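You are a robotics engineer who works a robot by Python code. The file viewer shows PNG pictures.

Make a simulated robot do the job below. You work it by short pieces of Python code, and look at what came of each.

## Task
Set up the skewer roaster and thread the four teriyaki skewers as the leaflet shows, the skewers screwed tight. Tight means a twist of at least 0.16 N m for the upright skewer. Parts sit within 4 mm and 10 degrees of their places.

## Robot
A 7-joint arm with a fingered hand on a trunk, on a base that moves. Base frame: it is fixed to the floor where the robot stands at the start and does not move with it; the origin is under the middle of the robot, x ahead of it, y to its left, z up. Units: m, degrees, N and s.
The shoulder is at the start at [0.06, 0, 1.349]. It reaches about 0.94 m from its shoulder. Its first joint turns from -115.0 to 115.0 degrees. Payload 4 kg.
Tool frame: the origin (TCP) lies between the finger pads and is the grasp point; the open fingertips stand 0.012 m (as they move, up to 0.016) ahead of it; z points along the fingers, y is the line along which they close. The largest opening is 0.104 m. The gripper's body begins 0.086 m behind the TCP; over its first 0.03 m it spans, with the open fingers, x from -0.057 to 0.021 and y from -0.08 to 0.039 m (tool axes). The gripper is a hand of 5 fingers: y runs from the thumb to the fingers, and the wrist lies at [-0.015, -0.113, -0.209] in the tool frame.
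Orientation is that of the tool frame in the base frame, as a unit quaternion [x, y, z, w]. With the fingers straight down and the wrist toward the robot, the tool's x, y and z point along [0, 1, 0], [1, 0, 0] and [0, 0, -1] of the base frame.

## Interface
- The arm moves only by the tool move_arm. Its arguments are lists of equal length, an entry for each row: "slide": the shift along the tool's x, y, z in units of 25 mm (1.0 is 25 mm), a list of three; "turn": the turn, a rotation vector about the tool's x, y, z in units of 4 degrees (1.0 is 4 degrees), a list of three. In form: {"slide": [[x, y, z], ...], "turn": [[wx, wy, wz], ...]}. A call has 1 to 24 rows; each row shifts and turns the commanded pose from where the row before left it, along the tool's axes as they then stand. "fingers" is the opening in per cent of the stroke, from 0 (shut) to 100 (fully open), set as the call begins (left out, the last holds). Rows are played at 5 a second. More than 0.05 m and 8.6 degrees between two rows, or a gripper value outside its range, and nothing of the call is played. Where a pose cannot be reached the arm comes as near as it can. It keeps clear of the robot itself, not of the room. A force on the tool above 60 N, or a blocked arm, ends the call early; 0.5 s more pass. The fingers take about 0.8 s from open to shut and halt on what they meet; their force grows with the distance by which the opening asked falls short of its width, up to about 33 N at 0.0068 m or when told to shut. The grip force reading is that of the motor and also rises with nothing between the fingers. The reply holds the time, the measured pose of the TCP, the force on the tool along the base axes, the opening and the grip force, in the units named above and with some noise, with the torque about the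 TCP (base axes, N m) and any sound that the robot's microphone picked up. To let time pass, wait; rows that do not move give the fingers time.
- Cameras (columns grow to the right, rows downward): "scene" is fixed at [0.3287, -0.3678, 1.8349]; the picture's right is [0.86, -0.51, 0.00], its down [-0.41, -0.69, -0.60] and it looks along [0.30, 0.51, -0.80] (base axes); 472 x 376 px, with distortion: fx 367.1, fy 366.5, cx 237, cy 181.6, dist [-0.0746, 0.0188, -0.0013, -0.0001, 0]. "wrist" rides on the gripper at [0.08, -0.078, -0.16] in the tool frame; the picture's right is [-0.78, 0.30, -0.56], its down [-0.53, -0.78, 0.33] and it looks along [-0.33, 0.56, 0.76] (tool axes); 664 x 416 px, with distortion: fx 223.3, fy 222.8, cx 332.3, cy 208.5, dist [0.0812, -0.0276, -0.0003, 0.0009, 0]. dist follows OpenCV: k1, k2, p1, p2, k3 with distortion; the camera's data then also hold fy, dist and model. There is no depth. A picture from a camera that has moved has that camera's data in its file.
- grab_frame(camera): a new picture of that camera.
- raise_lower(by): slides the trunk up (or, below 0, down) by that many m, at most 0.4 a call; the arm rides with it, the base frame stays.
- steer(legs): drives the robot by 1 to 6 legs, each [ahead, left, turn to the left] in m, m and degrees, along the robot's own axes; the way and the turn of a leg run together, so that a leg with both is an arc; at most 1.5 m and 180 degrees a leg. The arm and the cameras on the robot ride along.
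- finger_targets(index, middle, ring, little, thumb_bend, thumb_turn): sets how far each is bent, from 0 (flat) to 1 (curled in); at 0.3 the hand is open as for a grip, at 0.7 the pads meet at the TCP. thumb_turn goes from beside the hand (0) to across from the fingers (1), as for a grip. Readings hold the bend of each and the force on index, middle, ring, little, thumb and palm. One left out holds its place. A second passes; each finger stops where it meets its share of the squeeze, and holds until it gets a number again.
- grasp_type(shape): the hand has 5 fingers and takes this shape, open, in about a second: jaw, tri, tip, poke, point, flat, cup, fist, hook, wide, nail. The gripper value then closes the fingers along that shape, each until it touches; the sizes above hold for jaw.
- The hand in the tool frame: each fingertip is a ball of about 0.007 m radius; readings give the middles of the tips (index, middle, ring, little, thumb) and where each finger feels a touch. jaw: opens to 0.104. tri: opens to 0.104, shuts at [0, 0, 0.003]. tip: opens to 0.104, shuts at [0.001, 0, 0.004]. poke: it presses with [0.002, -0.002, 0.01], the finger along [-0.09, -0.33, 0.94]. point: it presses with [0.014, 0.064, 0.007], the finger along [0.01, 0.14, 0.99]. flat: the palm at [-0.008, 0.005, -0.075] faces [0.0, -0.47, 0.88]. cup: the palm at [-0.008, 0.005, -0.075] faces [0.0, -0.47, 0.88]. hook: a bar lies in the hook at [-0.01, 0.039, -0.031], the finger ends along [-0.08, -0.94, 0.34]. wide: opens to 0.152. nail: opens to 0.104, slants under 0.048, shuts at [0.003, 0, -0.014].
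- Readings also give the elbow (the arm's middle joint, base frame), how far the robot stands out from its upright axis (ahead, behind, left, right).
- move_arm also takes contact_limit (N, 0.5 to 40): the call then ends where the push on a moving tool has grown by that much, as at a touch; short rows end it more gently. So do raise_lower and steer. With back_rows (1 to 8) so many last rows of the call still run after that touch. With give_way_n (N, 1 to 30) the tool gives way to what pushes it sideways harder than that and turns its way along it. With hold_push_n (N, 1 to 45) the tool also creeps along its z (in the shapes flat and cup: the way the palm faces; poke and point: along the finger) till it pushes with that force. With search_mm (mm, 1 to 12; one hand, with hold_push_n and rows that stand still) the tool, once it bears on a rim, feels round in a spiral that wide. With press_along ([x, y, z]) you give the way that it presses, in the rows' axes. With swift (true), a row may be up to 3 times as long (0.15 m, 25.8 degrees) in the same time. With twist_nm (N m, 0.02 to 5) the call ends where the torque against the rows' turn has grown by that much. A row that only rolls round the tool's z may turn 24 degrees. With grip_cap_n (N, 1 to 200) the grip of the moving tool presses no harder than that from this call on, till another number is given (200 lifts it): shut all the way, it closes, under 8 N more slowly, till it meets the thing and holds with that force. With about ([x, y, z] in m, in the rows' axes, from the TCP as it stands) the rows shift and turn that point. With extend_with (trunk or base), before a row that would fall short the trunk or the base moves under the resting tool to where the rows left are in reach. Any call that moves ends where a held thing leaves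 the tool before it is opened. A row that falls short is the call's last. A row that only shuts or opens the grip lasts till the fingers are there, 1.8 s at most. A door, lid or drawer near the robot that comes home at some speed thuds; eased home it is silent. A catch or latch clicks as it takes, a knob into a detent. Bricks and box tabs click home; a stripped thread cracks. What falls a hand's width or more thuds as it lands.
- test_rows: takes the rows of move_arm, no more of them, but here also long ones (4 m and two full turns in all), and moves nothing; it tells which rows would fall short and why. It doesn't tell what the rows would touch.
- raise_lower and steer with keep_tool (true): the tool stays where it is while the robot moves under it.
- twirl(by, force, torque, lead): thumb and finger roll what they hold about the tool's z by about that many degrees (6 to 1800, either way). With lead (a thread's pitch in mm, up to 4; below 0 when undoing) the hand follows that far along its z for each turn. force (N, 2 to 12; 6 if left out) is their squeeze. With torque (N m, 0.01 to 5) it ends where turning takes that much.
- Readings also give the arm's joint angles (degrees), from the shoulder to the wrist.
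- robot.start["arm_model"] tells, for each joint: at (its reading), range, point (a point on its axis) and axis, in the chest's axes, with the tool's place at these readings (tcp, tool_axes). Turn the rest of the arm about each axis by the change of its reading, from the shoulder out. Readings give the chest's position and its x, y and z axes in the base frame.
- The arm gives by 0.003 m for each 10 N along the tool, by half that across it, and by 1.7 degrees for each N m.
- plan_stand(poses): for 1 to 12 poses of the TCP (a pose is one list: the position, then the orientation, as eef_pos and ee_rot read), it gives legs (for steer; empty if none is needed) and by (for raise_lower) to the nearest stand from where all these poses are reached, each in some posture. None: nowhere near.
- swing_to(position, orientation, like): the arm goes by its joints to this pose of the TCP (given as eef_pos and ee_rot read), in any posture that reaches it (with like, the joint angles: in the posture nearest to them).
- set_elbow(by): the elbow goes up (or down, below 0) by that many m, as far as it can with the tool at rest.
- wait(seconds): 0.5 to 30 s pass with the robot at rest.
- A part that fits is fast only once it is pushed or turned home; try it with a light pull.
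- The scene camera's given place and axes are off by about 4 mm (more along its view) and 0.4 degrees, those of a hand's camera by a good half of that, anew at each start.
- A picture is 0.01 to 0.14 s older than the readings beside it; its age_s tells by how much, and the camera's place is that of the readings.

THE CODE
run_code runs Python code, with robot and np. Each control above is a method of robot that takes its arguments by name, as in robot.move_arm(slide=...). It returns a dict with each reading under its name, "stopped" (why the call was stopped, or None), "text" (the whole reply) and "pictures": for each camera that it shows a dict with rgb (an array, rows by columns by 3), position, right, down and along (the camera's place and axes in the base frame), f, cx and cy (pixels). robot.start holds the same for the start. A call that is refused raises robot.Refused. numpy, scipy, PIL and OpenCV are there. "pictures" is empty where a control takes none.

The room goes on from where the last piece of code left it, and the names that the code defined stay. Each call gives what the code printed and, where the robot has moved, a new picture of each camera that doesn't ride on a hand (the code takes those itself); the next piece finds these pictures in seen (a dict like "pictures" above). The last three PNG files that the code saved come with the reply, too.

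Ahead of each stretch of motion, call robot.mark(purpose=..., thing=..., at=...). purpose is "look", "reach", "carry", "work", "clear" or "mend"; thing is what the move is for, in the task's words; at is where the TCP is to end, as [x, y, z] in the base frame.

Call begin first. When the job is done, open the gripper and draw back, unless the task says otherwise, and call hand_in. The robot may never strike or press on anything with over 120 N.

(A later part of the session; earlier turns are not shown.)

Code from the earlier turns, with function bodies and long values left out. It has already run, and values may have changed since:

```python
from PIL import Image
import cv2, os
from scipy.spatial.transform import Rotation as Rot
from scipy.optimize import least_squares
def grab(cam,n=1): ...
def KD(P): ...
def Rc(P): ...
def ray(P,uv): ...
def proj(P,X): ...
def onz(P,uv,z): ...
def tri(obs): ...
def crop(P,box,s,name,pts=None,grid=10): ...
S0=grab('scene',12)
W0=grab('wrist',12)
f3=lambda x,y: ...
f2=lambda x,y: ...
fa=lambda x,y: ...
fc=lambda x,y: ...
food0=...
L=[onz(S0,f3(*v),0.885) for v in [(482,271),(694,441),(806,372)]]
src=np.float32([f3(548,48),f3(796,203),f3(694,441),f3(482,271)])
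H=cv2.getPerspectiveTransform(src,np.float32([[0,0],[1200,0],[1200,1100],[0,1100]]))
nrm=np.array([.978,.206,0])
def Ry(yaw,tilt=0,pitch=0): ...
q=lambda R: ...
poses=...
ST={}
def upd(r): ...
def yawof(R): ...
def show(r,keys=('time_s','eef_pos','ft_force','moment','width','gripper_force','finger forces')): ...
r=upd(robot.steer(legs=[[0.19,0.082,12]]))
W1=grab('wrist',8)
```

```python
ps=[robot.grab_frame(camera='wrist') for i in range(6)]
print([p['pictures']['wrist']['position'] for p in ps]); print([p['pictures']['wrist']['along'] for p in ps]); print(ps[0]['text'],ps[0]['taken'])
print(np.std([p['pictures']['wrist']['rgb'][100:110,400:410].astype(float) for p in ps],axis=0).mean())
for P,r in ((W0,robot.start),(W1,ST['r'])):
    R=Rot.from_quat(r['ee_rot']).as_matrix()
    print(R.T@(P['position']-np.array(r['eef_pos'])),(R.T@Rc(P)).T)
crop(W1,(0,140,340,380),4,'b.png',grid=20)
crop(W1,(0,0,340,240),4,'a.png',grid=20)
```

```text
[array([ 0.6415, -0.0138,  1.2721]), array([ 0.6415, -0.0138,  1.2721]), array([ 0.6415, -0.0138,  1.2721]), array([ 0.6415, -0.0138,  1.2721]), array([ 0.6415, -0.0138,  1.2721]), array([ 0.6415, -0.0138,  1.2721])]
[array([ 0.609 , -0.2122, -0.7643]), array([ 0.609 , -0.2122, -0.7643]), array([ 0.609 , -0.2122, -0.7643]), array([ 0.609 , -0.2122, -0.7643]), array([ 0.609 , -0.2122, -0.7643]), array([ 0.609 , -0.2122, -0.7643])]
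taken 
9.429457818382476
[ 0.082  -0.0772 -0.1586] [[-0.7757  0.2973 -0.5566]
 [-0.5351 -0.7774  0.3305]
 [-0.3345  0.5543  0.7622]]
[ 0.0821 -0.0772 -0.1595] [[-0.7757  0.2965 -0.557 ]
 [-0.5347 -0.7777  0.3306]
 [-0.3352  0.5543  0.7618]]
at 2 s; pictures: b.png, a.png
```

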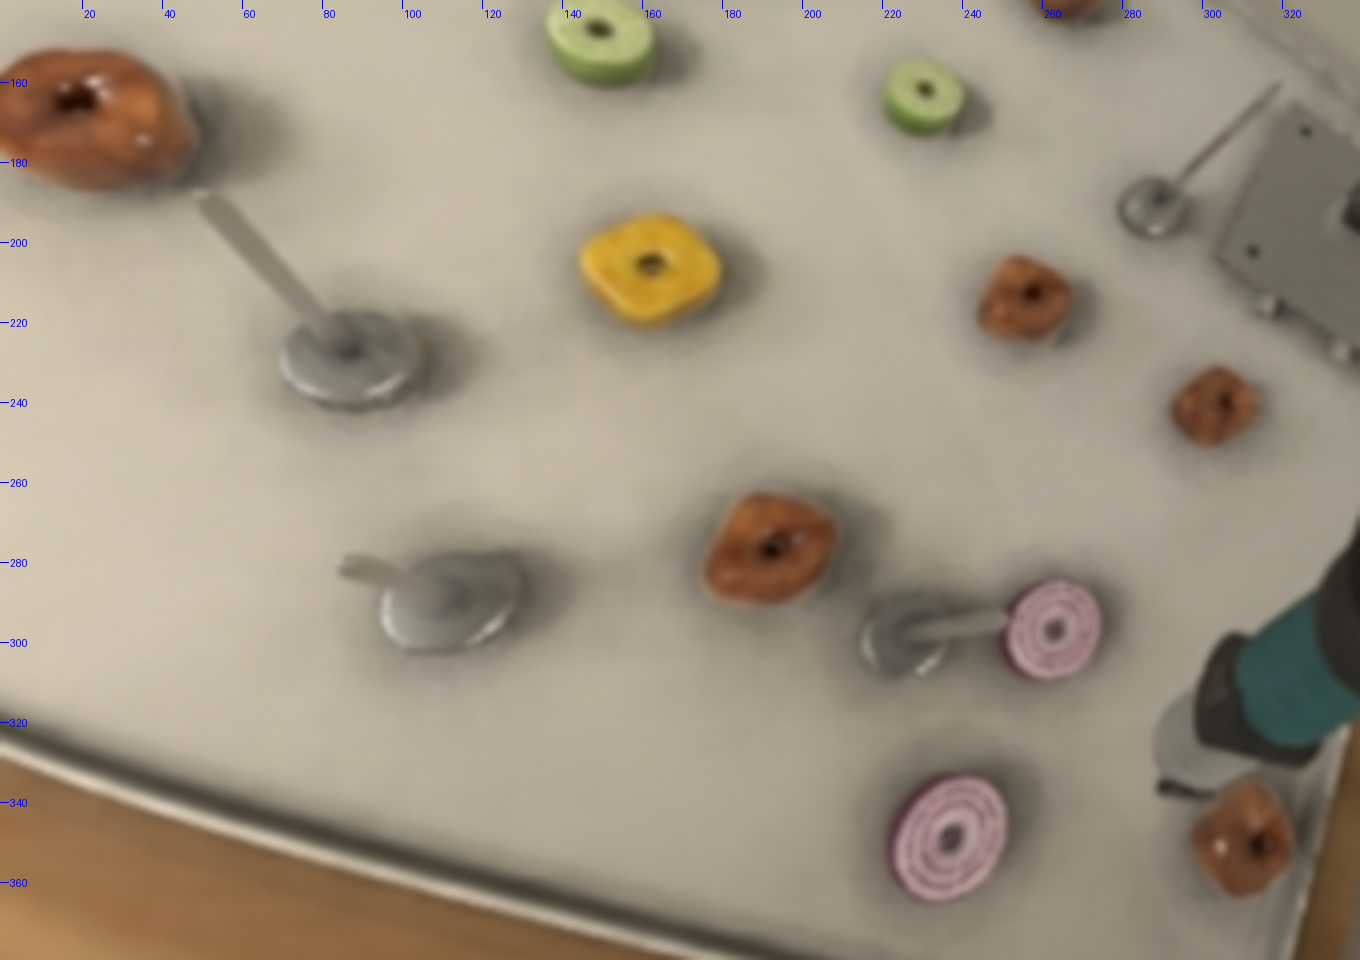

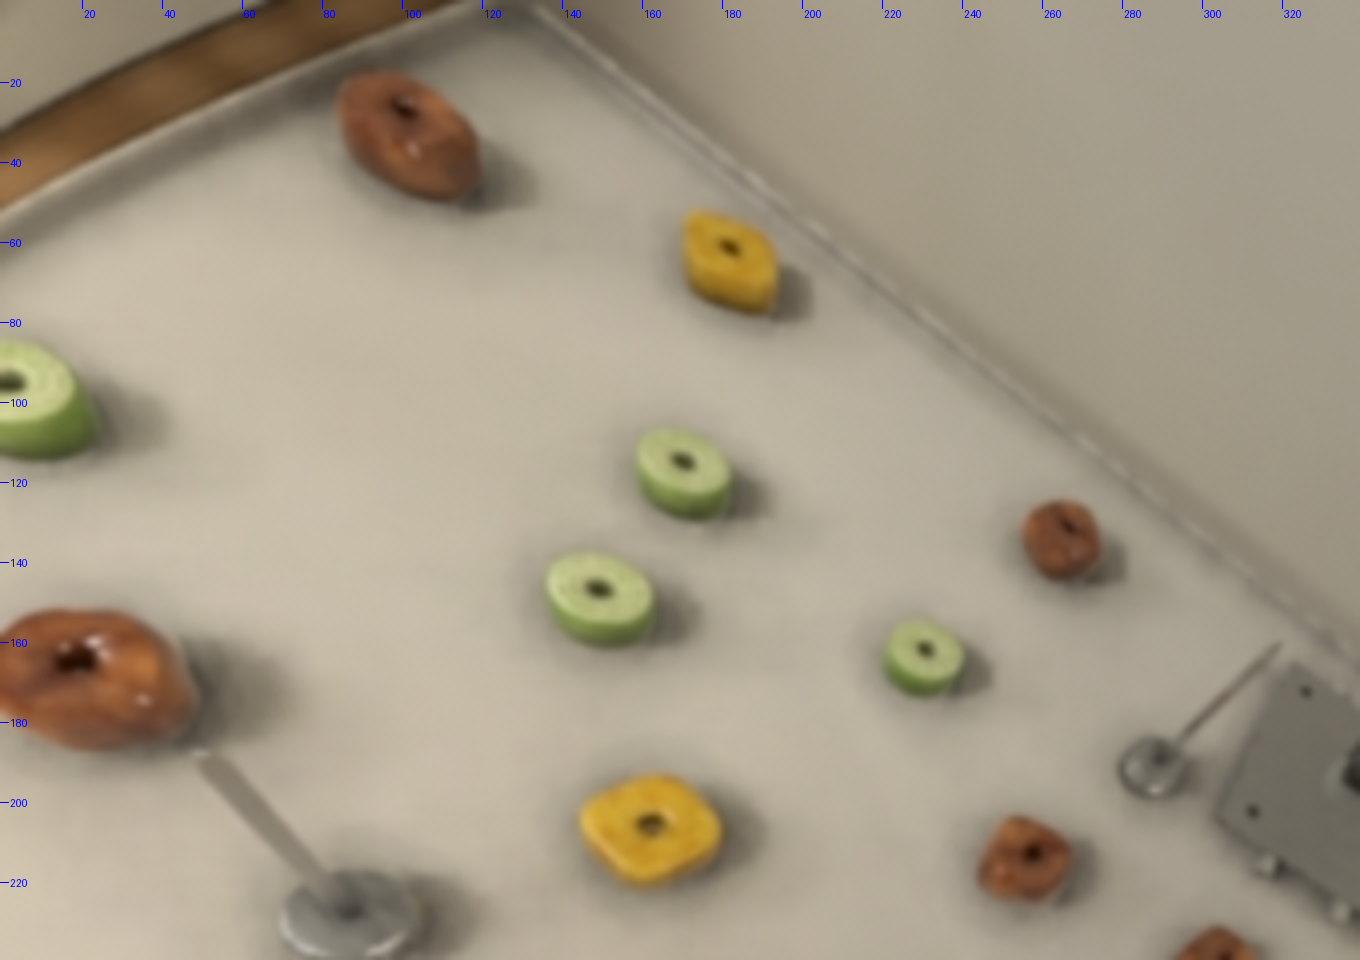

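```python
print([round(float(p['pictures']['wrist']['rgb'].mean()),1) for p in ps])
from scipy import ndimage as ndi
CAL={'wrist':np.zeros(6),'scene':np.zeros(6)}
def camname(P): return 'wrist' if P['rgb'].shape[1]==664 else 'scene'
def cor(P,c=None):
    c=CAL[camname(P)] if c is None else c
    R=Rc(P); R2=R@Rot.from_rotvec(c[3:]).as_matrix()
    Q=dict(P); Q['position']=np.array(P['position'])+R@c[:3]; Q['right'],Q['down'],Q['along']=R2.T
    return Q
def dark(P,uv,r=2.5,ch=None,sign=1):
    g=P['rgb'].astype(float); g=g.mean(2) if ch is None else g[:,:,ch]
    g=g*sign
    u,v=uv; xs=np.arange(-r,r+.01,.25); X,Y=np.meshgrid(xs,xs); m=X**2+Y**2<=r*r
    for it in range(8):
        I=ndi.map_coordinates(g,[v+Y,u+X],order=1,mode='nearest')
        lo=I[m].min(); hi=np.percentile(I[m],75); w=np.clip((lo+hi)/2-I,0,None)*m
        if w.sum()==0: break
        u+=(w*X).sum()/w.sum(); v+=(w*Y).sum()/w.sum()
    return np.array([u,v])
VIEW={'S0':S0,'W0':W0,'W1':W1}
OBS=[]
f4=lambda x,y,ox=0,oy=0:((x+.5)/4-.5+ox,(y+.5)/4-.5+oy)
for k,v in food0.items(): OBS.append(('S0',k,dark(S0,fa(*v),1.8,0)))
for k,v in {'h1':(1171,539),'h2':(1067,642),'h3':(1320,650),'h4':(1218,762)}.items(): OBS.append(('S0',k,dark(S0,fa(*v),1.8)))
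for k,v in {'y2':(394,105),'c5':(789,207),'c6':(575,342),'c7':(1008,345),'o1':(873,481),'o2':(808,597),'c8':(1093,657),'h1':(1064,154),'h2':(1023,246),'h3':(1200,257),'h4':(1172,349)}.items(): OBS.append(('W0',k,dark(W0,f4(*v),3,0)))
for k,v in {'c1':(405,110),'y1':(729,247),'g2':(683,461),'g3':(599,589),'g4':(925,650),'c4':(1067,525),'c3':(76,660),'y2':(651,824),'c5':(1032,853),'h1':(1305,691),'h2':(1252,811)}.items(): OBS.append(('W1',k,dark(W1,f4(*v),5 if k in('c3','y2','g3') else 3.5,0)))
for k,v in {'c6':(772,549),'c7':(1224,402),'o1':(1055,629),'o2':(951,838),'c8':(1257,845)}.items(): OBS.append(('W1',k,dark(W1,f4(*v,0,140),4,0)))
OBS.append(('W1','h4',dark(W1,f2(691,449),2.5)))
PT={}
def BA(verbose=True):
    names=sorted({o[1] for o in OBS if sum(1 for p in OBS if p[1]==o[1])>=2})
    x0=np.concatenate([CAL['wrist'],CAL['scene']]+[PT[n] if n in PT else tri([(cor(VIEW[o[0]]),o[2]) for o in OBS if o[1]==n])[0] for n in names])
    ix={n:i for i,n in enumerate(names)}
    grp={}
    for o in OBS:
        if o[1] in ix: grp.setdefault(o[0],[]).append(o)
    def res(x):
        out=[];X=x[12:].reshape(-1,3)
        for vn,os_ in grp.items():
            P=VIEW[vn]; Q=cor(P,x[:6] if camname(P)=='wrist' else x[6:12])
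            sg=np.array([(o[3] if len(o)>3 else (0.6 if o[1][0]=='c' else 0.25)) for o in os_])
            out.append(((proj(Q,X[[ix[o[1]] for o in os_]])-np.array([o[2] for o in os_]))/sg[:,None]).ravel())
        out.append(x[:12]/np.array([.002,.002,.003]+[.004]*3+[.004,.004,.006]+[.007]*3))
        return np.concatenate(out)
    s=least_squares(res,x0,loss='soft_l1',x_scale=0.001)
    CAL['wrist']=s.x[:6];CAL['scene']=s.x[6:12]
    for n in names: PT[n]=s.x[12+3*ix[n]:15+3*ix[n]]
    C=np.linalg.inv(s.jac.T@s.jac)
    if verbose:
        print('wrist',CAL['wrist']*1000,'sd',np.sqrt(np.diag(C))[:6]*1000);print('scene',CAL['scene']*1000)
        for vn,os_ in grp.items():
            print(vn,{o[1]:tuple((proj(cor(VIEW[vn]),PT[o[1]])[0]-o[2]).round(1).tolist()) for o in os_})
BA()
for k,v in PT.items(): print(k,v)
```

```text
[116.2, 120.1, 128.3, 132.3, 139.8, 119.5]
wrist [ 0.3929 -0.0475 -0.2609 -4.472   0.0377 -1.8871] sd [1.9258 1.8479 2.7886 3.1311 3.4564 1.492 ]
scene [-0.7226  1.0624  1.8987 -1.1129 -2.0246 -7.6423]
S0 {'c1': (0.1, -0.1), 'c3': (0.1, 0.1), 'c4': (0.0, -0.1), 'c5': (-0.0, 0.1), 'c6': (-0.2, 0.1), 'c7': (-0.1, -0.2), 'c8': (0.1, 0.1), 'y1': (0.1, 0.1), 'y2': (0.0, 0.0), 'g2': (0.2, -0.1), 'g3': (-0.1, -0.0), 'g4': (-0.1, 0.1), 'o1': (0.0, -0.1), 'o2': (0.0, 0.2), 'h1': (0.0, -0.1), 'h2': (-0.0, -0.1), 'h3': (-0.0, -0.1), 'h4': (-0.0, 0.0)}
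W0 {'y2': (0.0, -0.0), 'c5': (0.0, -0.0), 'c6': (-0.3, 0.0), 'c7': (0.3, 0.0), 'o1': (0.1, 0.0), 'o2': (-0.1, -0.1), 'c8': (-0.2, -0.0), 'h1': (-0.0, 0.0), 'h2': (-0.0, 0.0), 'h3': (0.0, 0.1), 'h4': (-0.1, 0.0)}
W1 {'c1': (-0.0, 0.0), 'y1': (-0.0, -0.0), 'g2': (-0.1, 0.0), 'g3': (0.0, 0.0), 'g4': (0.0, -0.1), 'c4': (-0.0, 0.0), 'c3': (-0.0, -0.0), 'y2': (-0.0, -0.0), 'c5': (0.0, -0.0), 'h1': (-0.0, 0.0), 'h2': (0.0, -0.0), 'c6': (0.3, -0.0), 'c7': (-0.1, 0.0), 'o1': (-0.1, 0.0), 'o2': (0.0, -0.0), 'c8': (0.1, 0.0), 'h4': (0.1, -0.0)}
c1 [0.8713 0.3305 0.9055]
c3 [0.6727 0.199  0.9072]
c4 [0.9522 0.0839 0.9098]
c5 [ 0.8099 -0.013   0.9096]
c6 [ 0.6825 -0.0127  0.9107]
c7 [ 0.8311 -0.1087  0.9101]
c8 [ 0.6996 -0.2225  0.9111]
g2 [0.8371 0.1793 0.9119]
g3 [0.7832 0.1585 0.8991]
g4 [0.8527 0.0789 0.9015]
h1 [ 1.0018 -0.0582  0.897 ]
h2 [ 0.9142 -0.0774  0.8968]
h3 [ 1.0205 -0.1458  0.8971]
h4 [ 0.9329 -0.1652  0.8971]
o1 [ 0.7152 -0.1076  0.9045]
o2 [ 0.648  -0.1206  0.9042]
y1 [0.9313 0.2507 0.9071]
y2 [0.7306 0.0837 0.902 ]
at 2 s; pictures: none, as the robot has not moved
```

```python
c=lambda n:cor(VIEW[n])
print('s1',tri([(c('S0'),fa(446,447)),(c('W1'),f4(199,192,0,140))]))
print('s2',tri([(c('S0'),fa(464,585)),(c('W1'),f4(343,566,0,140))]))
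print('s3',tri([(c('S0'),fa(716,712)),(c('W1'),f4(1007,619,0,140)),(c('W0'),f4(750,197))]))
print('s4',tri([(c('S0'),fa(1026,440)),(c('W1'),f4(1280,84,0,140))]))
print('f1',tri([(c('S0'),fa(439,578)),(c('W1'),f4(349,351,0,140)),(c('W0'),f4(144,123))]))
print('f2',tri([(c('S0'),fa(457,713)),(c('W1'),f4(452,600,0,140)),(c('W0'),f4(281,318))]))
print('f3',tri([(c('S0'),fa(681,832)),(c('W1'),f4(908,634,0,140)),(c('W0'),f4(733,447))]))
print('f4',tri([(c('S0'),fa(966,576)),(c('W1'),f4(1159,199,0,140)),(c('W0'),f4(911,172))]))
for v in [(603,270),(308,425),(792,460),(491,627)]: print('stud',[onz(c('S0'),dark(S0,fc(*v),1.8,1,-1),z) for z in (0.895,0.905)])
print('foot w',onz(c('W1'),f4(279,360,0,140),0.897),onz(c('W1'),f4(425,355,0,140),0.897))
print('rod w',onz(c('W1'),f4(216,232,0,140),1.0),onz(c('W1'),f4(240,210,0,140),1.0))
robot.mark(purpose='reach',thing='skewer',at=[0.687,-0.066,0.975])
r=upd(robot.grasp_type(shape='tip')); print(r['text'])
W2=grab('wrist',8); crop(W2,(200,120,480,400),4,'a.png',grid=20)
```

```text
s1 (array([0.6643, 0.1122, 1.0114]), [0.0008697493899882614, 0.0008697493899882718])
s2 (array([0.629 , 0.0397, 1.0199]), [0.0003235031964095137, 0.00032350319640967265])
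s3 (array([ 0.6869, -0.0662,  1.0208]), [0.000660433629071123, 0.0003807499521285879, 0.0003234794582873139])
s4 (array([ 0.8922, -0.0242,  1.0197]), [0.00018899849388341738, 0.0001889984938832888])
f1 (array([0.6633, 0.109 , 0.9035]), [0.0009088167189475666, 0.00045317632792377544, 0.00048648397513435164])
f2 (array([0.63  , 0.0391, 0.9046]), [0.0007085074656485044, 0.00013656353442563227, 0.0005733883027749752])
f3 (array([ 0.6868, -0.0659,  0.905 ]), [0.0003404864181995198, 0.0007716099322730124, 0.000795824298893245])
f4 (array([ 0.8927, -0.024 ,  0.9026]), [0.0007003404151886385, 0.0008084974481761307, 0.0002761229689030309])
stud [array([0.5841, 0.6182, 0.895 ]), array([0.5814, 0.6077, 0.905 ])]
stud [array([0.4961, 0.6041, 0.895 ]), array([0.4943, 0.5937, 0.905 ])]
stud [array([0.5978, 0.5302, 0.895 ]), array([0.5949, 0.5206, 0.905 ])]
stud [array([0.5102, 0.5153, 0.895 ]), array([0.5082, 0.5059, 0.905 ])]
foot w [0.6528 0.1195 0.897 ] [0.6735 0.0994 0.897 ]
rod w [0.6612 0.1103 1.    ] [0.6668 0.1119 1.    ]
time_s: 3.0
eef_pos: [0.733, -0.0781, 1.1125]
ee_rot: [0.63, 0.776, -0.001, -0.001]
ft_force: [0.5, -0.2, 0.2]
moment: [0.02, -0.02, -0.02]
width: 0.0976
gripper_force: 0.1
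shape: tip
bend: [0.31, 0.9, 0.93, 0.92, 0.33, 0.97]
finger forces: [0.0, 0.0, 0.1, 0.0, 0.1, 0.0]
fingertips: [[-0.0001, 0.0576, 0.0024], [-0.009, -0.0026, -0.0418], [-0.0252, -0.0071, -0.0526], [-0.0369, -0.0096, -0.0552], [0.0001, -0.0588, 0.0019]]
joint angles: [72.2, 52.1, 40.6, 99.1, -14.8, 11.6, -37.6]
elbow: [0.3716, -0.1245, 1.565]
trunk travel left (down, up): [-0.929, 0.061]
robot x, y, heading: [0.1746, 0.0999, 11.9]
stands out: [0.576, 0.276, 0.276, 0.363]
chest position: [0.1773, 0.101, 1.3488]
chest axes: [[0.9784, 0.2069, -0.001], [-0.2069, 0.9784, 0.0008], [0.0012, -0.0006, 1.0]]
at 6 s; pictures: scene, a.png
```

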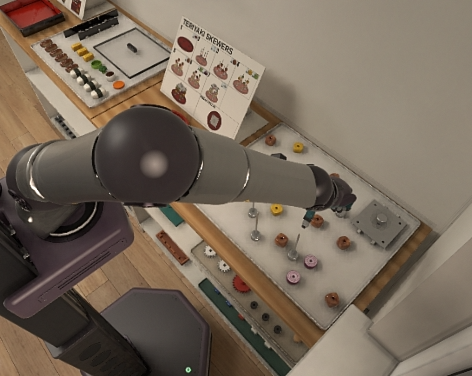

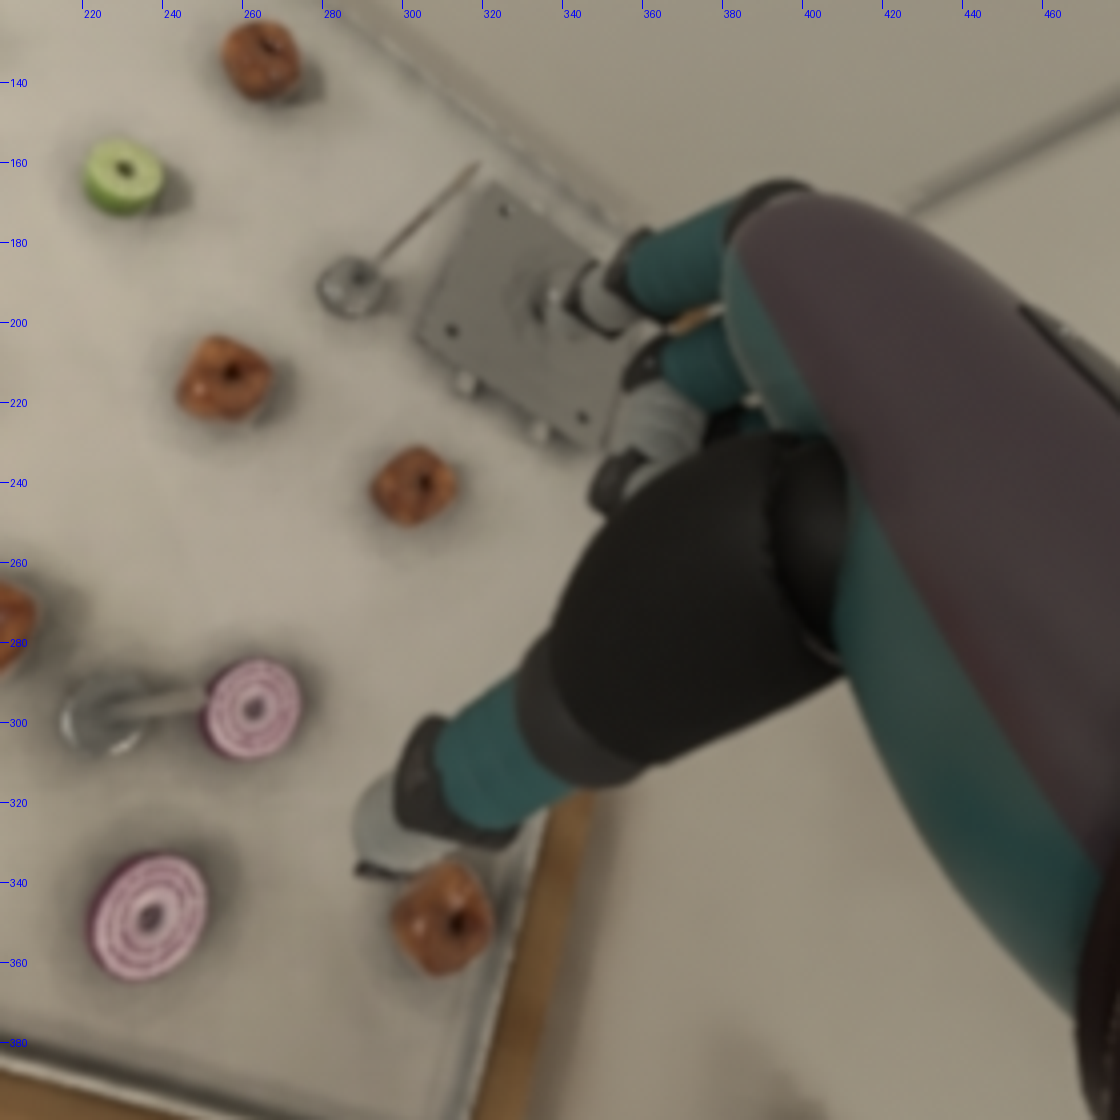

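```python
from scipy.spatial.transform import Slerp
PAIRS=[]
def addpair(r,P):
    R=Rot.from_quat(r['ee_rot']).as_matrix()
    PAIRS.append((R.T@(P['position']-np.array(r['eef_pos'])),R.T@Rc(P)))
addpair(robot.start,W0); addpair(ST['r'],W2)
def Ttc():
    return np.mean([p[0] for p in PAIRS],0),Rot.from_matrix([p[1] for p in PAIRS]).mean().as_matrix()
def toolof(P):
    t,Rtc=Ttc(); R=Rc(P)@Rtc.T
    return np.array(P['position'])-R@t,R
def pose():
    return toolof(robot.grab_frame(camera='wrist')['pictures']['wrist'])
def rows_from(p,R,poses):
    sl=[];tu=[]
    for p2,R2 in poses:
        sl.append((R.T@(p2-p)/0.025).tolist()); tu.append((np.degrees(Rot.from_matrix(R.T@R2).as_rotvec())/4).tolist()); p,R=p2,R2
    return sl,tu
def plan(p,R,wps,v=0.22,acc=0.35,blend=0.05,vend=0.03):
    """wps: list of (pos, R or None); corners are rounded, the turn is spread over the way"""
    pts=[np.array(p,float)]+[np.array(w[0],float) for w in wps]
    cum=np.concatenate([[0],np.cumsum([max(np.linalg.norm(b-a),1e-6) for a,b in zip(pts,pts[1:])])])
    keys=[0.];Rs=[R]
    for i,w in enumerate(wps):
        if w[1] is not None: keys.append(cum[i+1]);Rs.append(w[1])
    if keys[-1]<cum[-1]: keys.append(cum[-1]);Rs.append(Rs[-1])
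    sl=Slerp(keys,Rot.from_matrix(Rs))
    u=np.linspace(0,cum[-1],600)
    X=np.array([np.interp(u,cum,[q[k] for q in pts]) for k in range(3)]).T
    for i in range(1,len(pts)-1):
        b=wps[i-1][2] if len(wps[i-1])>2 else blend
        l1=cum[i]-cum[i-1];l2=cum[i+1]-cum[i]
        b1=min(b,l1*(0.5 if i>1 else 0.8));b2=min(b,l2*(0.5 if i<len(pts)-2 else 0.8))
        a=pts[i]+(pts[i-1]-pts[i])/l1*b1;c_=pts[i]+(pts[i+1]-pts[i])/l2*b2
        m=(u>cum[i]-b1)&(u<cum[i]+b2);t=((u[m]-cum[i]+b1)/(b1+b2))[:,None]
        X[m]=(1-t)**2*a+2*t*(1-t)*pts[i]+t*t*c_
    RR=sl(np.clip(u,0,keys[-1]))
    dl=np.linalg.norm(np.diff(X,axis=0),axis=1);da=np.degrees((RR[:-1].inv()*RR[1:]).magnitude())
    s=np.concatenate([[0],np.cumsum(np.maximum(np.maximum(dl,da*v/39.),1e-9))])
    vv=np.minimum(v,np.minimum(np.sqrt(0.03**2+2*acc*s),np.sqrt(vend**2+2*acc*(s[-1]-s))))
    T=np.concatenate([[0],np.cumsum(np.diff(s)/(0.5*(vv[1:]+vv[:-1])))])
    n=max(1,int(np.ceil(T[-1]/0.2)));ui=np.interp(np.arange(1,n+1)*T[-1]/n,T,u)
    return [(np.array([np.interp(x,u,X[:,k]) for k in range(3)]),sl(min(x,keys[-1])).as_matrix()) for x in ui]
def go(wps,v=0.22,acc=0.35,blend=0.05,vend=0.03,hold=0,test=True,quiet=False,start=None,**kw):
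    p,R=pose() if start is None else start
    ps=plan(p,R,wps,v,acc,blend,vend); ps+= [ps[-1]]*hold
    sl,tu=rows_from(p,R,ps)
    assert len(sl)<=24,len(sl)
    if test:
        t=robot.test_rows(slide=sl,turn=tu)
        ST['test']=t
        if test=='only': print(len(sl),t['text']); return t
        if 'short' in t['text'] and 'no row' not in t['text'].lower() and 'none' not in t['text'].lower(): raise RuntimeError(t['text'])
    r=upd(robot.move_arm(slide=sl,turn=tu,**kw))
    if not quiet: show(r)
    return r
SK={'s1':np.array([0.6633,0.109]),'s2':np.array([0.6297,0.0394]),'s3':np.array([0.6868,-0.066]),'s4':np.array([0.8924,-0.0241])}
t=go([([0.67,0.09,1.10],None),([*SK['s1'],1.048],Ry(12))],test='only'); print(t)
t=go([([0.581,0.608,1.02],Ry(10))],test='only')
t=go([([0.494,0.594,1.0],Ry(10))],test='only')
t=go([([0.96,-0.117,0.91],Ry(12))],test='only')
t=go([([0.952,0.084,0.89],Ry(12))],test='only')
```

```text
8 every row is in reach
fingertips at the last pose, as now bent (base frame): [[0.719, 0.122, 1.046], [0.66, 0.1, 1.095], [0.66, 0.084, 1.104], [0.662, 0.073, 1.11], [0.603, 0.097, 1.046]]
{'stopped': None, 'text': 'every row is in reach\nfingertips at the last pose, as now bent (base frame): [[0.719, 0.122, 1.046], [0.66, 0.1, 1.095], [0.66, 0.084, 1.104], [0.662, 0.073, 1.11], [0.603, 0.097, 1.046]]', 'every row is in reach': '', 'fingertips at the last pose, as now bent (base frame)': [[0.719, 0.122, 1.046], [0.66, 0.1, 1.095], [0.66, 0.084, 1.104], [0.662, 0.073, 1.11], [0.603, 0.097, 1.046]], 'pictures': {}}
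19 every row is in reach
fingertips at the last pose, as now bent (base frame): [[0.636, 0.618, 1.018], [0.577, 0.599, 1.067], [0.577, 0.582, 1.076], [0.577, 0.571, 1.082], [0.52, 0.598, 1.018]]
19 every row is in reach
fingertips at the last pose, as now bent (base frame): [[0.549, 0.604, 0.998], [0.49, 0.585, 1.047], [0.49, 0.568, 1.056], [0.491, 0.557, 1.062], [0.433, 0.584, 0.998]]
10 would fall short: row 10 (row 10: joint 4 at its end (1 is at the shoulder); short by 0.013 m and 0.0 degrees; the last pose is in reach with the trunk moved by -0.05 m; with extend_with the robot looks for a place from which the rows are in reach)
fingertips at the last pose, as now bent (base frame): [[1.016, -0.104, 0.908], [0.957, -0.126, 0.957], [0.958, -0.142, 0.966], [0.959, -0.153, 0.972], [0.9, -0.129, 0.908]]
11 every row is in reach
fingertips at the last pose, as now bent (base frame): [[1.007, 0.097, 0.888], [0.948, 0.075, 0.937], [0.949, 0.059, 0.946], [0.95, 0.048, 0.952], [0.892, 0.072, 0.888]]
at 10 s; pictures: scene
```

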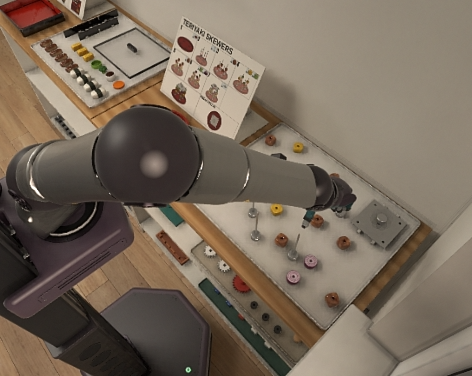

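```python
import inspect
def go(wps,v=0.22,acc=0.35,blend=0.05,vend=0.03,hold=0,test=True,quiet=False,start=None,**kw):
    p,R=pose() if start is None else start
    ps=plan(p,R,wps,v,acc,blend,vend); ps+= [ps[-1]]*hold
    sl,tu=rows_from(p,R,ps)
    assert len(sl)<=24,len(sl)
    if test:
        t=robot.test_rows(slide=sl,turn=tu)
        if test=='only': print(len(sl),t['text']); return t
        if 'every row is in reach' not in t['text']: raise RuntimeError(t['text'])
    r=upd(robot.move_arm(slide=sl,turn=tu,**kw))
    if not quiet: show(r)
    return r
def snap(name,n=6):
    P=grab('wrist',n); VIEW[name]=P; return P
robot.mark(purpose='reach',thing='skewer',at=[*map(float,SK['s1']),0.998])
r=go([([0.675,0.08,1.095],None),([*SK['s1'],1.045],Ry(12))],fingers=30)
print(r['text']); print(r['pictures'].keys())
P=snap('W3'); addpair(r,P); print(toolof(P))
p,R=toolof(P)
pts=list(proj(cor(P),[p+R@np.array(f) for f in r['fingertips']]))+list(proj(cor(P),[[*SK['s1'],z] for z in (0.903,1.0205)]))
crop(P,(220,170,420,370),6,'a.png',pts,grid=20); crop(P,(0,0,664,416),2,'b.png',proj(cor(P),list(PT.values())),grid=50)
```

```text
{'time_s': 13.6, 'eef_pos': [0.6644, 0.1096, 1.0444], 'ft_force': [0.8, 0.4, -0.1], 'moment': [-0.02, -0.01, -0.01], 'width': 0.0308, 'gripper_force': 0.1, 'finger forces': [0.1, 0.0, 0.1, 0.1, 0.0, 0.0]} yaw 11.9 zax [-0.003 -0.    -1.   ] stopped None
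time_s: 13.6
eef_pos: [0.6644, 0.1096, 1.0444]
ee_rot: [0.63, 0.776, -0.001, -0.001]
ft_force: [0.8, 0.4, -0.1]
moment: [-0.02, -0.01, -0.01]
width: 0.0308
gripper_force: 0.1
shape: tip
bend: [0.57, 0.93, 0.95, 0.96, 0.58, 1.0]
finger forces: [0.1, 0.0, 0.1, 0.1, 0.0, 0.0]
fingertips: [[0.0007, 0.0232, 0.0042], [-0.0092, -0.0036, -0.0475], [-0.0251, -0.0073, -0.0559], [-0.037, -0.0081, -0.0626], [-0.0004, -0.023, 0.0033]]
joint angles: [40.1, 48.0, 22.6, 122.3, -1.6, -21.2, -27.8]
elbow: [0.464, -0.0084, 1.5853]
joints allow a turn about the tool's z of: [360.0, -210.0]
trunk travel left (down, up): [-0.929, 0.061]
robot x, y, heading: [0.1745, 0.0999, 11.9]
stands out: [0.527, 0.276, 0.276, 0.276]
chest position: [0.1772, 0.1025, 1.3496]
chest axes: [[0.9784, 0.2069, -0.0013], [-0.2069, 0.9784, 0.0001], [0.0013, 0.0002, 1.0]]
dict_keys([])
(array([0.6638, 0.1094, 1.0451]), array([[-0.2071,  0.9783, -0.0028],
       [ 0.9783,  0.2071, -0.0003],
       [ 0.0003, -0.0028, -1.    ]]))
at 14 s; pictures: scene, a.png, b.png
```

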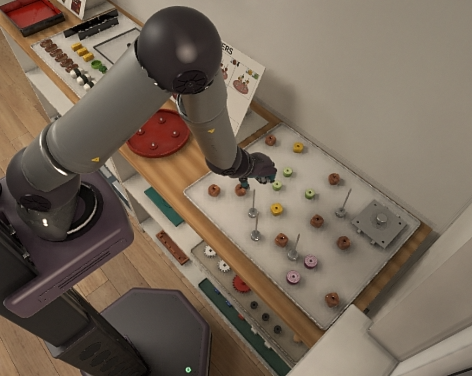

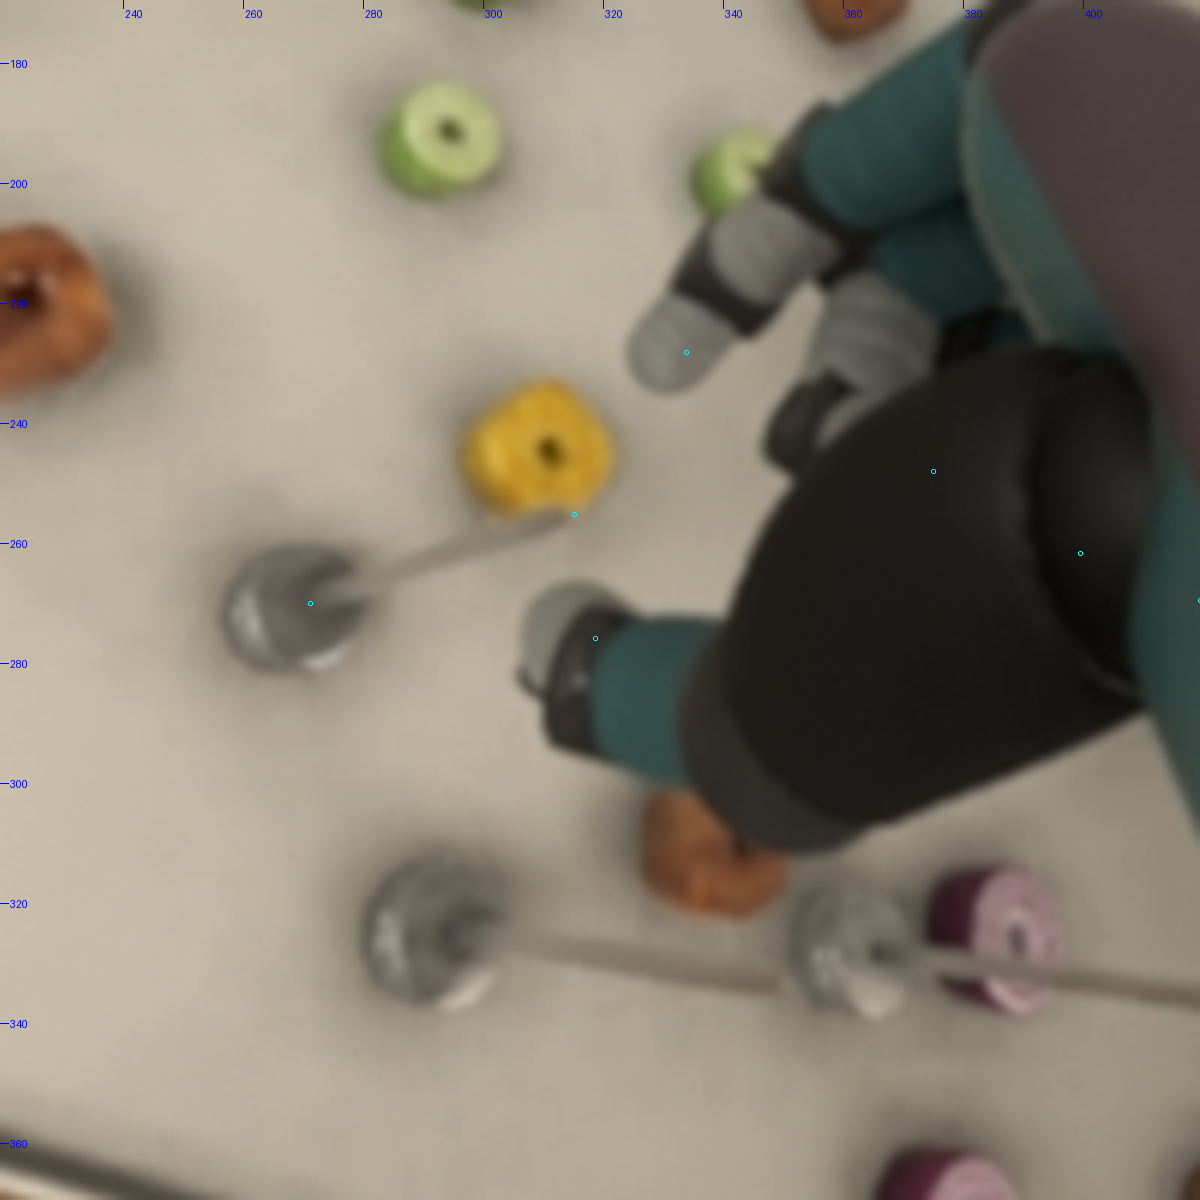

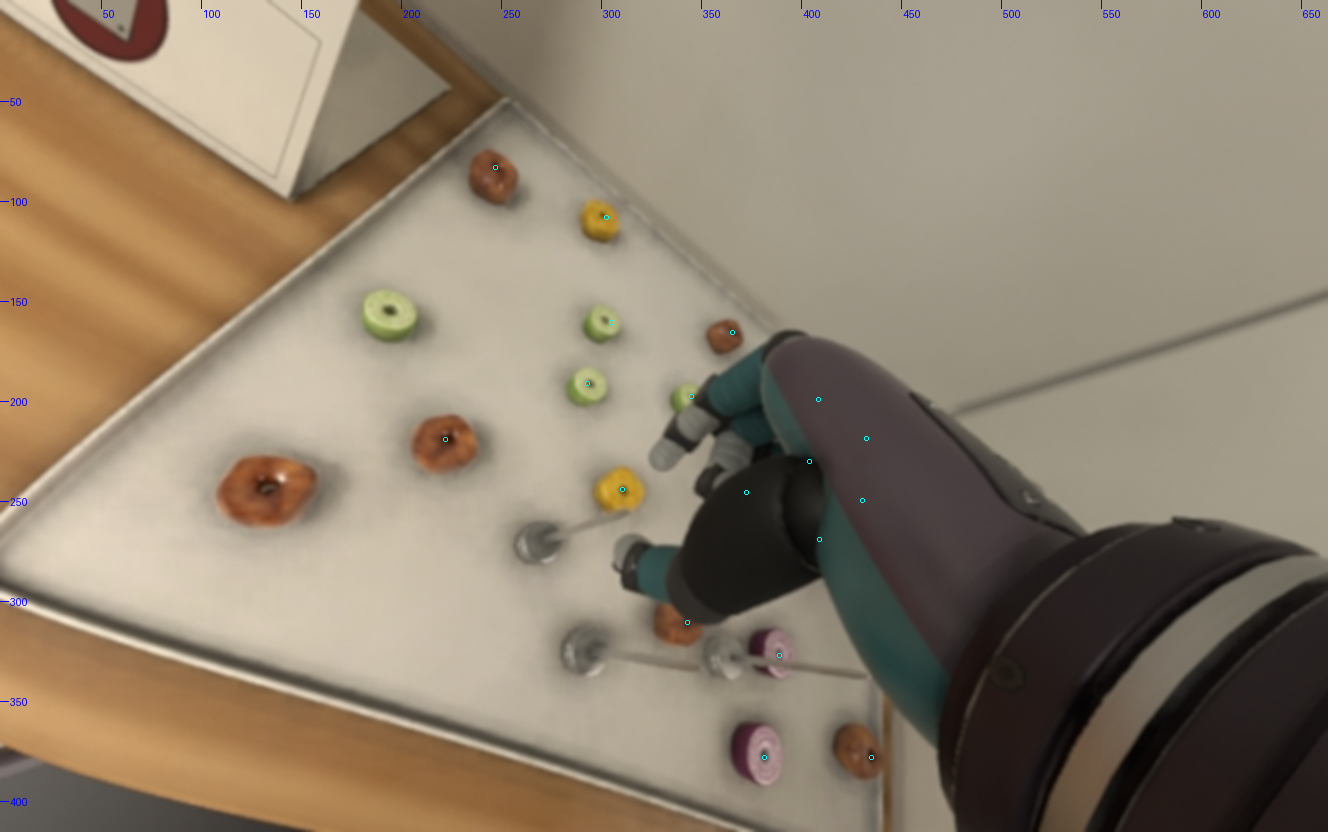

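```python
def autoobs(vn,names,maxd=4):
    P=VIEW[vn];Q=cor(P)
    for n in names:
        X=PT[n];uv=proj(Q,X)[0]
        if not(8<uv[0]<656 and 8<uv[1]<408): continue
        e=np.linalg.norm(proj(Q,[X+[.004,0,0],X+[0,.004,0]])-uv,axis=1).max()
        u2=dark(P,uv,max(2.5,e*1.6),0)
        if np.linalg.norm(u2-uv)<maxd: OBS.append((vn,n,u2))
        else: print('skip',n,u2-uv)
PT['c2']=onz(c('S0'),[o[2] for o in OBS if o[1]=='c2'][0],0.910)
PT['g1']=onz(c('S0'),[o[2] for o in OBS if o[1]=='g1'][0],0.902)
PT['g2']=onz(c('S0'),[o[2] for o in OBS if o[1]=='g2'][0],0.902)
PT['y1']=onz(c('S0'),[o[2] for o in OBS if o[1]=='y1'][0],0.902)
autoobs('W3',['c1','c3','y1','y2','g1','g2','g3','o1','o2','c8'])
OBS.append(('W1','g1',dark(W1,f4(10,383),4,0)))
OBS.append(('W3','c2',np.array(f2(268,488)),1.0))
f6=lambda x,y,ox,oy,s=6:np.array([(x+.5)/s-.5+ox,(y+.5)/s-.5+oy])
FT=[(np.array([0.0007,0.0232,0.0042]),f6(671,350,220,170),0.5),(np.array([-0.0004,-0.023,0.0033]),f6(577,637,220,170),0.8)]
def toolcam(cv=None):
    t,Rtc=Ttc();P=dict(W0);P['position']=t;P['right'],P['down'],P['along']=Rtc.T
    return cor(P,cv)
def BA(verbose=True):
    cnt={}
    for o in OBS: cnt[o[1]]=cnt.get(o[1],0)+1
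    names=sorted(n for n in cnt if cnt[n]>=2)
    x0=np.concatenate([CAL['wrist'],CAL['scene']]+[PT[n] if n in PT else tri([(cor(VIEW[o[0]]),o[2]) for o in OBS if o[1]==n])[0] for n in names])
    ix={n:i for i,n in enumerate(names)}
    grp={}
    for o in OBS:
        if o[1] in ix: grp.setdefault(o[0],[]).append(o)
    t,Rtc=Ttc();TC=dict(W0);TC['position']=t;TC['right'],TC['down'],TC['along']=Rtc.T
    def res(x):
        out=[];X=x[12:].reshape(-1,3)
        for vn,os_ in grp.items():
            P=VIEW[vn]; Q=cor(P,x[:6] if camname(P)=='wrist' else x[6:12])
            sg=np.array([(o[3] if len(o)>3 else (0.6 if o[1][0]=='c' else 0.25)) for o in os_])
            out.append(((proj(Q,X[[ix[o[1]] for o in os_]])-np.array([o[2] for o in os_]))/sg[:,None]).ravel())
        Q=cor(TC,x[:6])
        for f,uv,sg in FT: out.append((proj(Q,f)[0]-uv)/sg)
        out.append(x[:12]/np.array([.002,.002,.003]+[.004]*3+[.004,.004,.006]+[.007]*3))
        return np.concatenate(out)
    s=least_squares(res,x0,loss='soft_l1',x_scale=0.001)
    CAL['wrist']=s.x[:6];CAL['scene']=s.x[6:12]
    for n in names: PT[n]=s.x[12+3*ix[n]:15+3*ix[n]]
    C=np.linalg.inv(s.jac.T@s.jac)
    print('wrist',CAL['wrist']*1000,'sd',np.sqrt(np.diag(C))[:6]*1000);print('scene',CAL['scene']*1000)
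    print('tips',[(proj(toolcam(),f)[0]-uv).round(1) for f,uv,sg in FT],'cam in tool',toolcam()['position'])
    if verbose:
        for vn,os_ in grp.items():
            if verbose is True or vn in verbose: print(vn,{o[1]:tuple((proj(cor(VIEW[vn]),PT[o[1]])[0]-o[2]).round(1).tolist()) for o in os_})
BA()
for k,v in PT.items(): print(k,v)
print('s1',tri([(c('S0'),fa(446,447)),(c('W1'),f4(199,192,0,140)),(c('W3'),f6(576,516,220,170))]))
print('s2',tri([(c('S0'),fa(464,585)),(c('W1'),f4(343,566,0,140)),(c('W3'),f6(795,987,220,170))]))
print('s3',tri([(c('S0'),fa(716,712)),(c('W1'),f4(1007,619,0,140)),(c('W0'),f4(750,197)),(c('W3'),f2(866,676))]))
print('s4',tri([(c('S0'),fa(1026,440)),(c('W1'),f4(1280,84,0,140))]))
print('f1',tri([(c('S0'),fa(439,578)),(c('W1'),f4(349,351,0,140)),(c('W0'),f4(144,123)),(c('W3'),f6(315,600,220,170))]))
```

```text
wrist [ 2.5277  0.3957 -0.6961 -3.4219  1.0627 -0.8706] sd [0.5914 0.7033 2.1044 2.3188 2.2402 0.62  ]
scene [-0.1247  1.6449 -0.8209 -0.1863 -1.0604 -7.5582]
tips [array([-0. ,  0.1]), array([ 0.3, -0.3])] cam in tool [ 0.0798 -0.0775 -0.1612]
S0 {'c1': (0.2, -0.0), 'c2': (-0.0, 0.0), 'c3': (0.2, 0.1), 'c4': (0.0, -0.0), 'c5': (-0.0, 0.1), 'c6': (-0.2, 0.1), 'c7': (-0.1, -0.2), 'c8': (0.2, 0.0), 'y1': (0.2, -0.0), 'y2': (0.0, 0.1), 'g1': (-0.1, -0.1), 'g2': (0.2, 0.1), 'g3': (-0.0, -0.1), 'g4': (-0.1, 0.1), 'o1': (-0.0, -0.1), 'o2': (0.1, 0.2), 'h1': (0.0, -0.1), 'h2': (-0.1, -0.1), 'h3': (-0.0, -0.1), 'h4': (-0.0, 0.0)}
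W0 {'y2': (0.1, -0.2), 'c5': (-0.0, -0.0), 'c6': (-0.3, 0.0), 'c7': (0.2, 0.1), 'o1': (-0.0, 0.1), 'o2': (-0.1, -0.1), 'c8': (-0.2, -0.1), 'h1': (-0.1, 0.0), 'h2': (-0.1, 0.1), 'h3': (0.1, 0.1), 'h4': (-0.1, 0.0)}
W1 {'c1': (-0.0, -0.1), 'y1': (-0.1, 0.0), 'g2': (-0.1, 0.0), 'g3': (0.0, 0.1), 'g4': (0.1, -0.1), 'c4': (-0.0, 0.0), 'c3': (-0.0, -0.0), 'y2': (0.0, 0.2), 'c5': (0.1, -0.0), 'h1': (0.1, 0.0), 'h2': (0.1, -0.0), 'c6': (0.4, -0.0), 'c7': (-0.1, -0.0), 'o1': (-0.0, -0.0), 'o2': (0.1, -0.2), 'c8': (0.3, -0.2), 'h4': (0.1, -0.0), 'g1': (0.1, -0.1)}
W3 {'c1': (-0.1, 0.1), 'c3': (-0.0, 0.0), 'y1': (0.0, 0.0), 'y2': (-0.1, -0.1), 'g1': (-0.0, 0.2), 'g2': (0.0, -0.1), 'g3': (0.0, -0.1), 'o1': (0.1, 0.0), 'o2': (-0.1, 0.3), 'c8': (-0.2, 0.4), 'c2': (0.0, -0.0)}
c1 [0.872  0.3279 0.9086]
c3 [0.6736 0.1961 0.9109]
c4 [0.9537 0.0824 0.9112]
c5 [ 0.811  -0.0146  0.9113]
c6 [ 0.6835 -0.0143  0.9121]
c7 [ 0.8322 -0.1105  0.9117]
c8 [ 0.7009 -0.2243  0.9123]
g2 [0.8434 0.1828 0.9042]
g3 [0.7829 0.1552 0.9042]
g4 [0.8539 0.0773 0.9032]
h1 [ 1.003  -0.06    0.8989]
h2 [ 0.9154 -0.0792  0.8986]
h3 [ 1.0215 -0.1478  0.8993]
h4 [ 0.9341 -0.1671  0.8988]
o1 [ 0.7163 -0.1093  0.9056]
o2 [ 0.6491 -0.1222  0.9052]
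y1 [0.9375 0.2537 0.9025]
y2 [0.7313 0.0816 0.9045]
c2 [0.5999 0.2344 0.9128]
g1 [0.7153 0.2786 0.9056]
s1 (array([0.6639, 0.1066, 1.0205]), [0.0016748625959272076, 0.001135284248974814, 0.0008733442804364299])
s2 (array([0.6302, 0.0378, 1.0225]), [0.0007429646464732634, 0.0002294115819108605, 0.0007432573985501778])
s3 (array([ 0.6884, -0.0673,  1.0206]), [0.00043772110580186935, 0.0007114034032178364, 0.0011734512496053909, 0.0010450018710352579])
s4 (array([ 0.8935, -0.0259,  1.0212]), [0.00028286119248768494, 0.0002828611924875473])
f1 (array([0.6645, 0.1073, 0.9054]), [0.0008049384018102168, 0.0004934233773310753, 0.0006027823107001039, 0.000629348411908674])
at 14 s; pictures: none, as the robot has not moved
```

```python
SK={'s1':np.array([0.6643,0.1072]),'s2':np.array([0.6308,0.0377]),'s3':np.array([0.6880,-0.0675]),'s4':np.array([0.8937,-0.0258])}
def still(n=1,**kw):
    r=upd(robot.move_arm(slide=[[0,0,0]]*n,turn=[[0,0,0]]*n,**kw)); return r
R=Ry(12)
tgt=np.array([*SK['s1'],1.000])-R@np.array([0.0004,0,0])
r=go([(tgt,R)],v=0.1)
r=still(1,fingers=0,grip_cap_n=14); print(r['text'])
P=snap('W4'); addpair(r,P); p,R=toolof(P); print(p)
pts=list(proj(cor(P),[p+R@np.array(f) for f in r['fingertips']]))+list(proj(cor(P),[[*SK['s1'],z] for z in (0.889,0.905,1.0205)]))
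crop(P,(240,190,400,330),8,'a.png',pts,grid=20)
```

```text
{'time_s': 14.8, 'eef_pos': [0.664, 0.1056, 0.9991], 'ft_force': [-0.4, -0.4, 0.1], 'moment': [0.01, -0.02, -0.02], 'width': 0.0308, 'gripper_force': 0.1, 'finger forces': [0.0, 0.1, 0.0, 0.0, 0.0, 0.0]} yaw 11.9 zax [-0.003 -0.    -1.   ] stopped None
time_s: 16.5
eef_pos: [0.664, 0.1057, 0.9988]
ee_rot: [0.63, 0.776, -0.001, -0.001]
ft_force: [0.0, 0.5, -1.0]
mean force: [0.08, 0.06, 0.13]
moment: [-0.02, -0.02, -0.04]
width: 0.0024
gripper_force: 10.8
shape: tip
bend: [0.72, 0.95, 0.97, 0.98, 0.67, 1.0]
finger forces: [0.0, 0.0, 0.0, 0.0, 0.0, 0.0]
fingertips: [[0.0042, -0.0005, 0.0022], [-0.0087, -0.0041, -0.0499], [-0.0256, -0.0077, -0.0579], [-0.0366, -0.0084, -0.0658], [-0.0018, -0.0066, 0.0014]]
joint angles: [39.7, 56.5, 20.8, 119.4, -4.0, -26.3, -28.7]
elbow: [0.4946, -0.018, 1.5446]
joints allow a turn about the tool's z of: [360.0, -210.0]
trunk travel left (down, up): [-0.929, 0.061]
robot x, y, heading: [0.1745, 0.0999, 11.9]
stands out: [0.522, 0.276, 0.276, 0.276]
chest position: [0.1774, 0.1024, 1.3496]
chest axes: [[0.9784, 0.2069, -0.0014], [-0.2069, 0.9784, 0.0002], [0.0014, 0.0001, 1.0]]
[0.6638 0.1056 0.9992]
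at 17 s; pictures: scene, a.png
```

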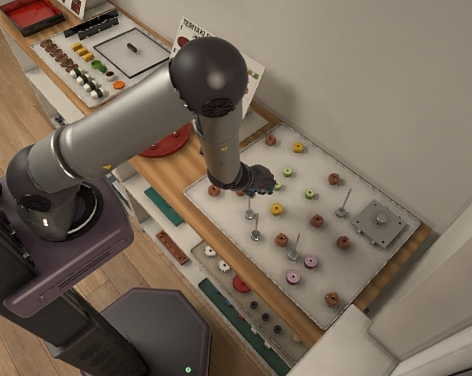

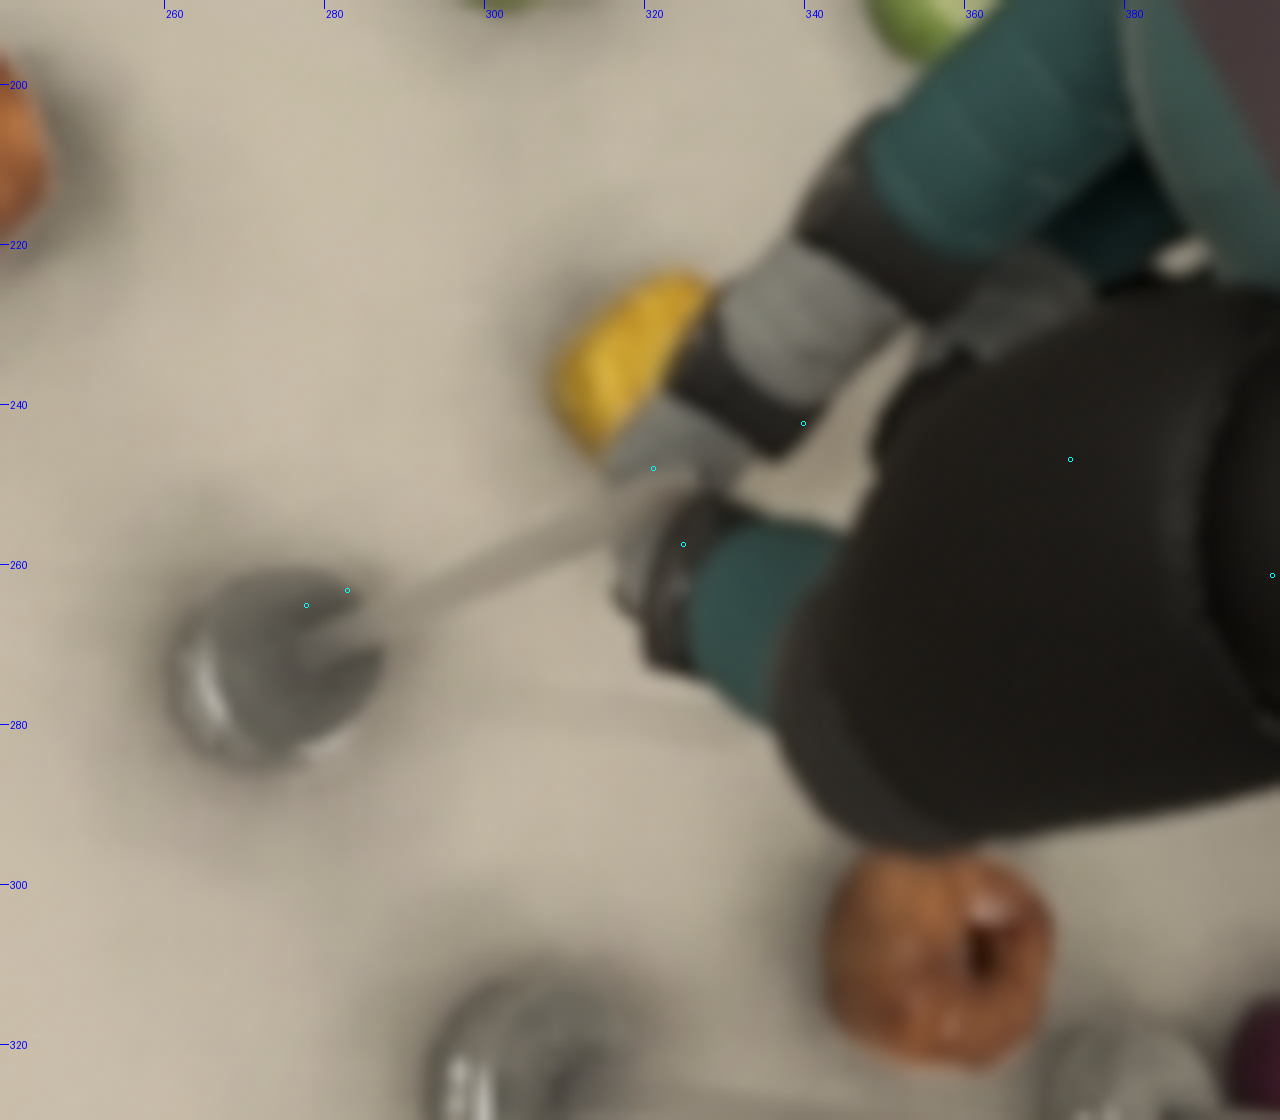

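```python
S1=grab('scene',10); VIEW['S1']=S1
a=crop(S0,(235,170,285,245),10,None); b=crop(S1,(235,170,285,245),10,None)
im=Image.new('RGB',(1000,750)); im.paste(a,(0,0)); im.paste(b,(500,0)); im.save('b.png')
P=VIEW['W4'];Q=cor(P);p,R=toolof(P)
f8=lambda x,y:f6(x,y,240,190,8)
F=onz(Q,f8(305,652),0.905);T=onz(Q,f8(683,485),1.021)
print('foot',F,R.T@(F-p),'tip',T,R.T@(T-p))
for z in (1.0,1.005,1.01,1.015): print(z,onz(Q,f8(683,485),z))
print({k:v for k,v in ST['r'].items() if k not in ('text','pictures')}.keys())
```

```text
foot [0.6537 0.1067 0.905 ] [ 0.0031 -0.0094  0.0942] tip [0.6499 0.1148 1.021 ] [ 0.0118 -0.0117 -0.0217]
1.0 [0.6616 0.1068 1.    ]
1.005 [0.6588 0.1087 1.005 ]
1.01 [0.6561 0.1106 1.01  ]
1.015 [0.6533 0.1125 1.015 ]
dict_keys(['stopped', 'time_s', 'eef_pos', 'ee_rot', 'ft_force', 'mean force', 'moment', 'width', 'gripper_force', 'shape', 'bend', 'finger forces', 'fingertips', 'joint angles', 'elbow', "joints allow a turn about the tool's z of", 'trunk travel left (down, up)', 'robot x, y, heading', 'stands out', 'chest position', 'chest axes'])
at 17 s; pictures: b.png
```

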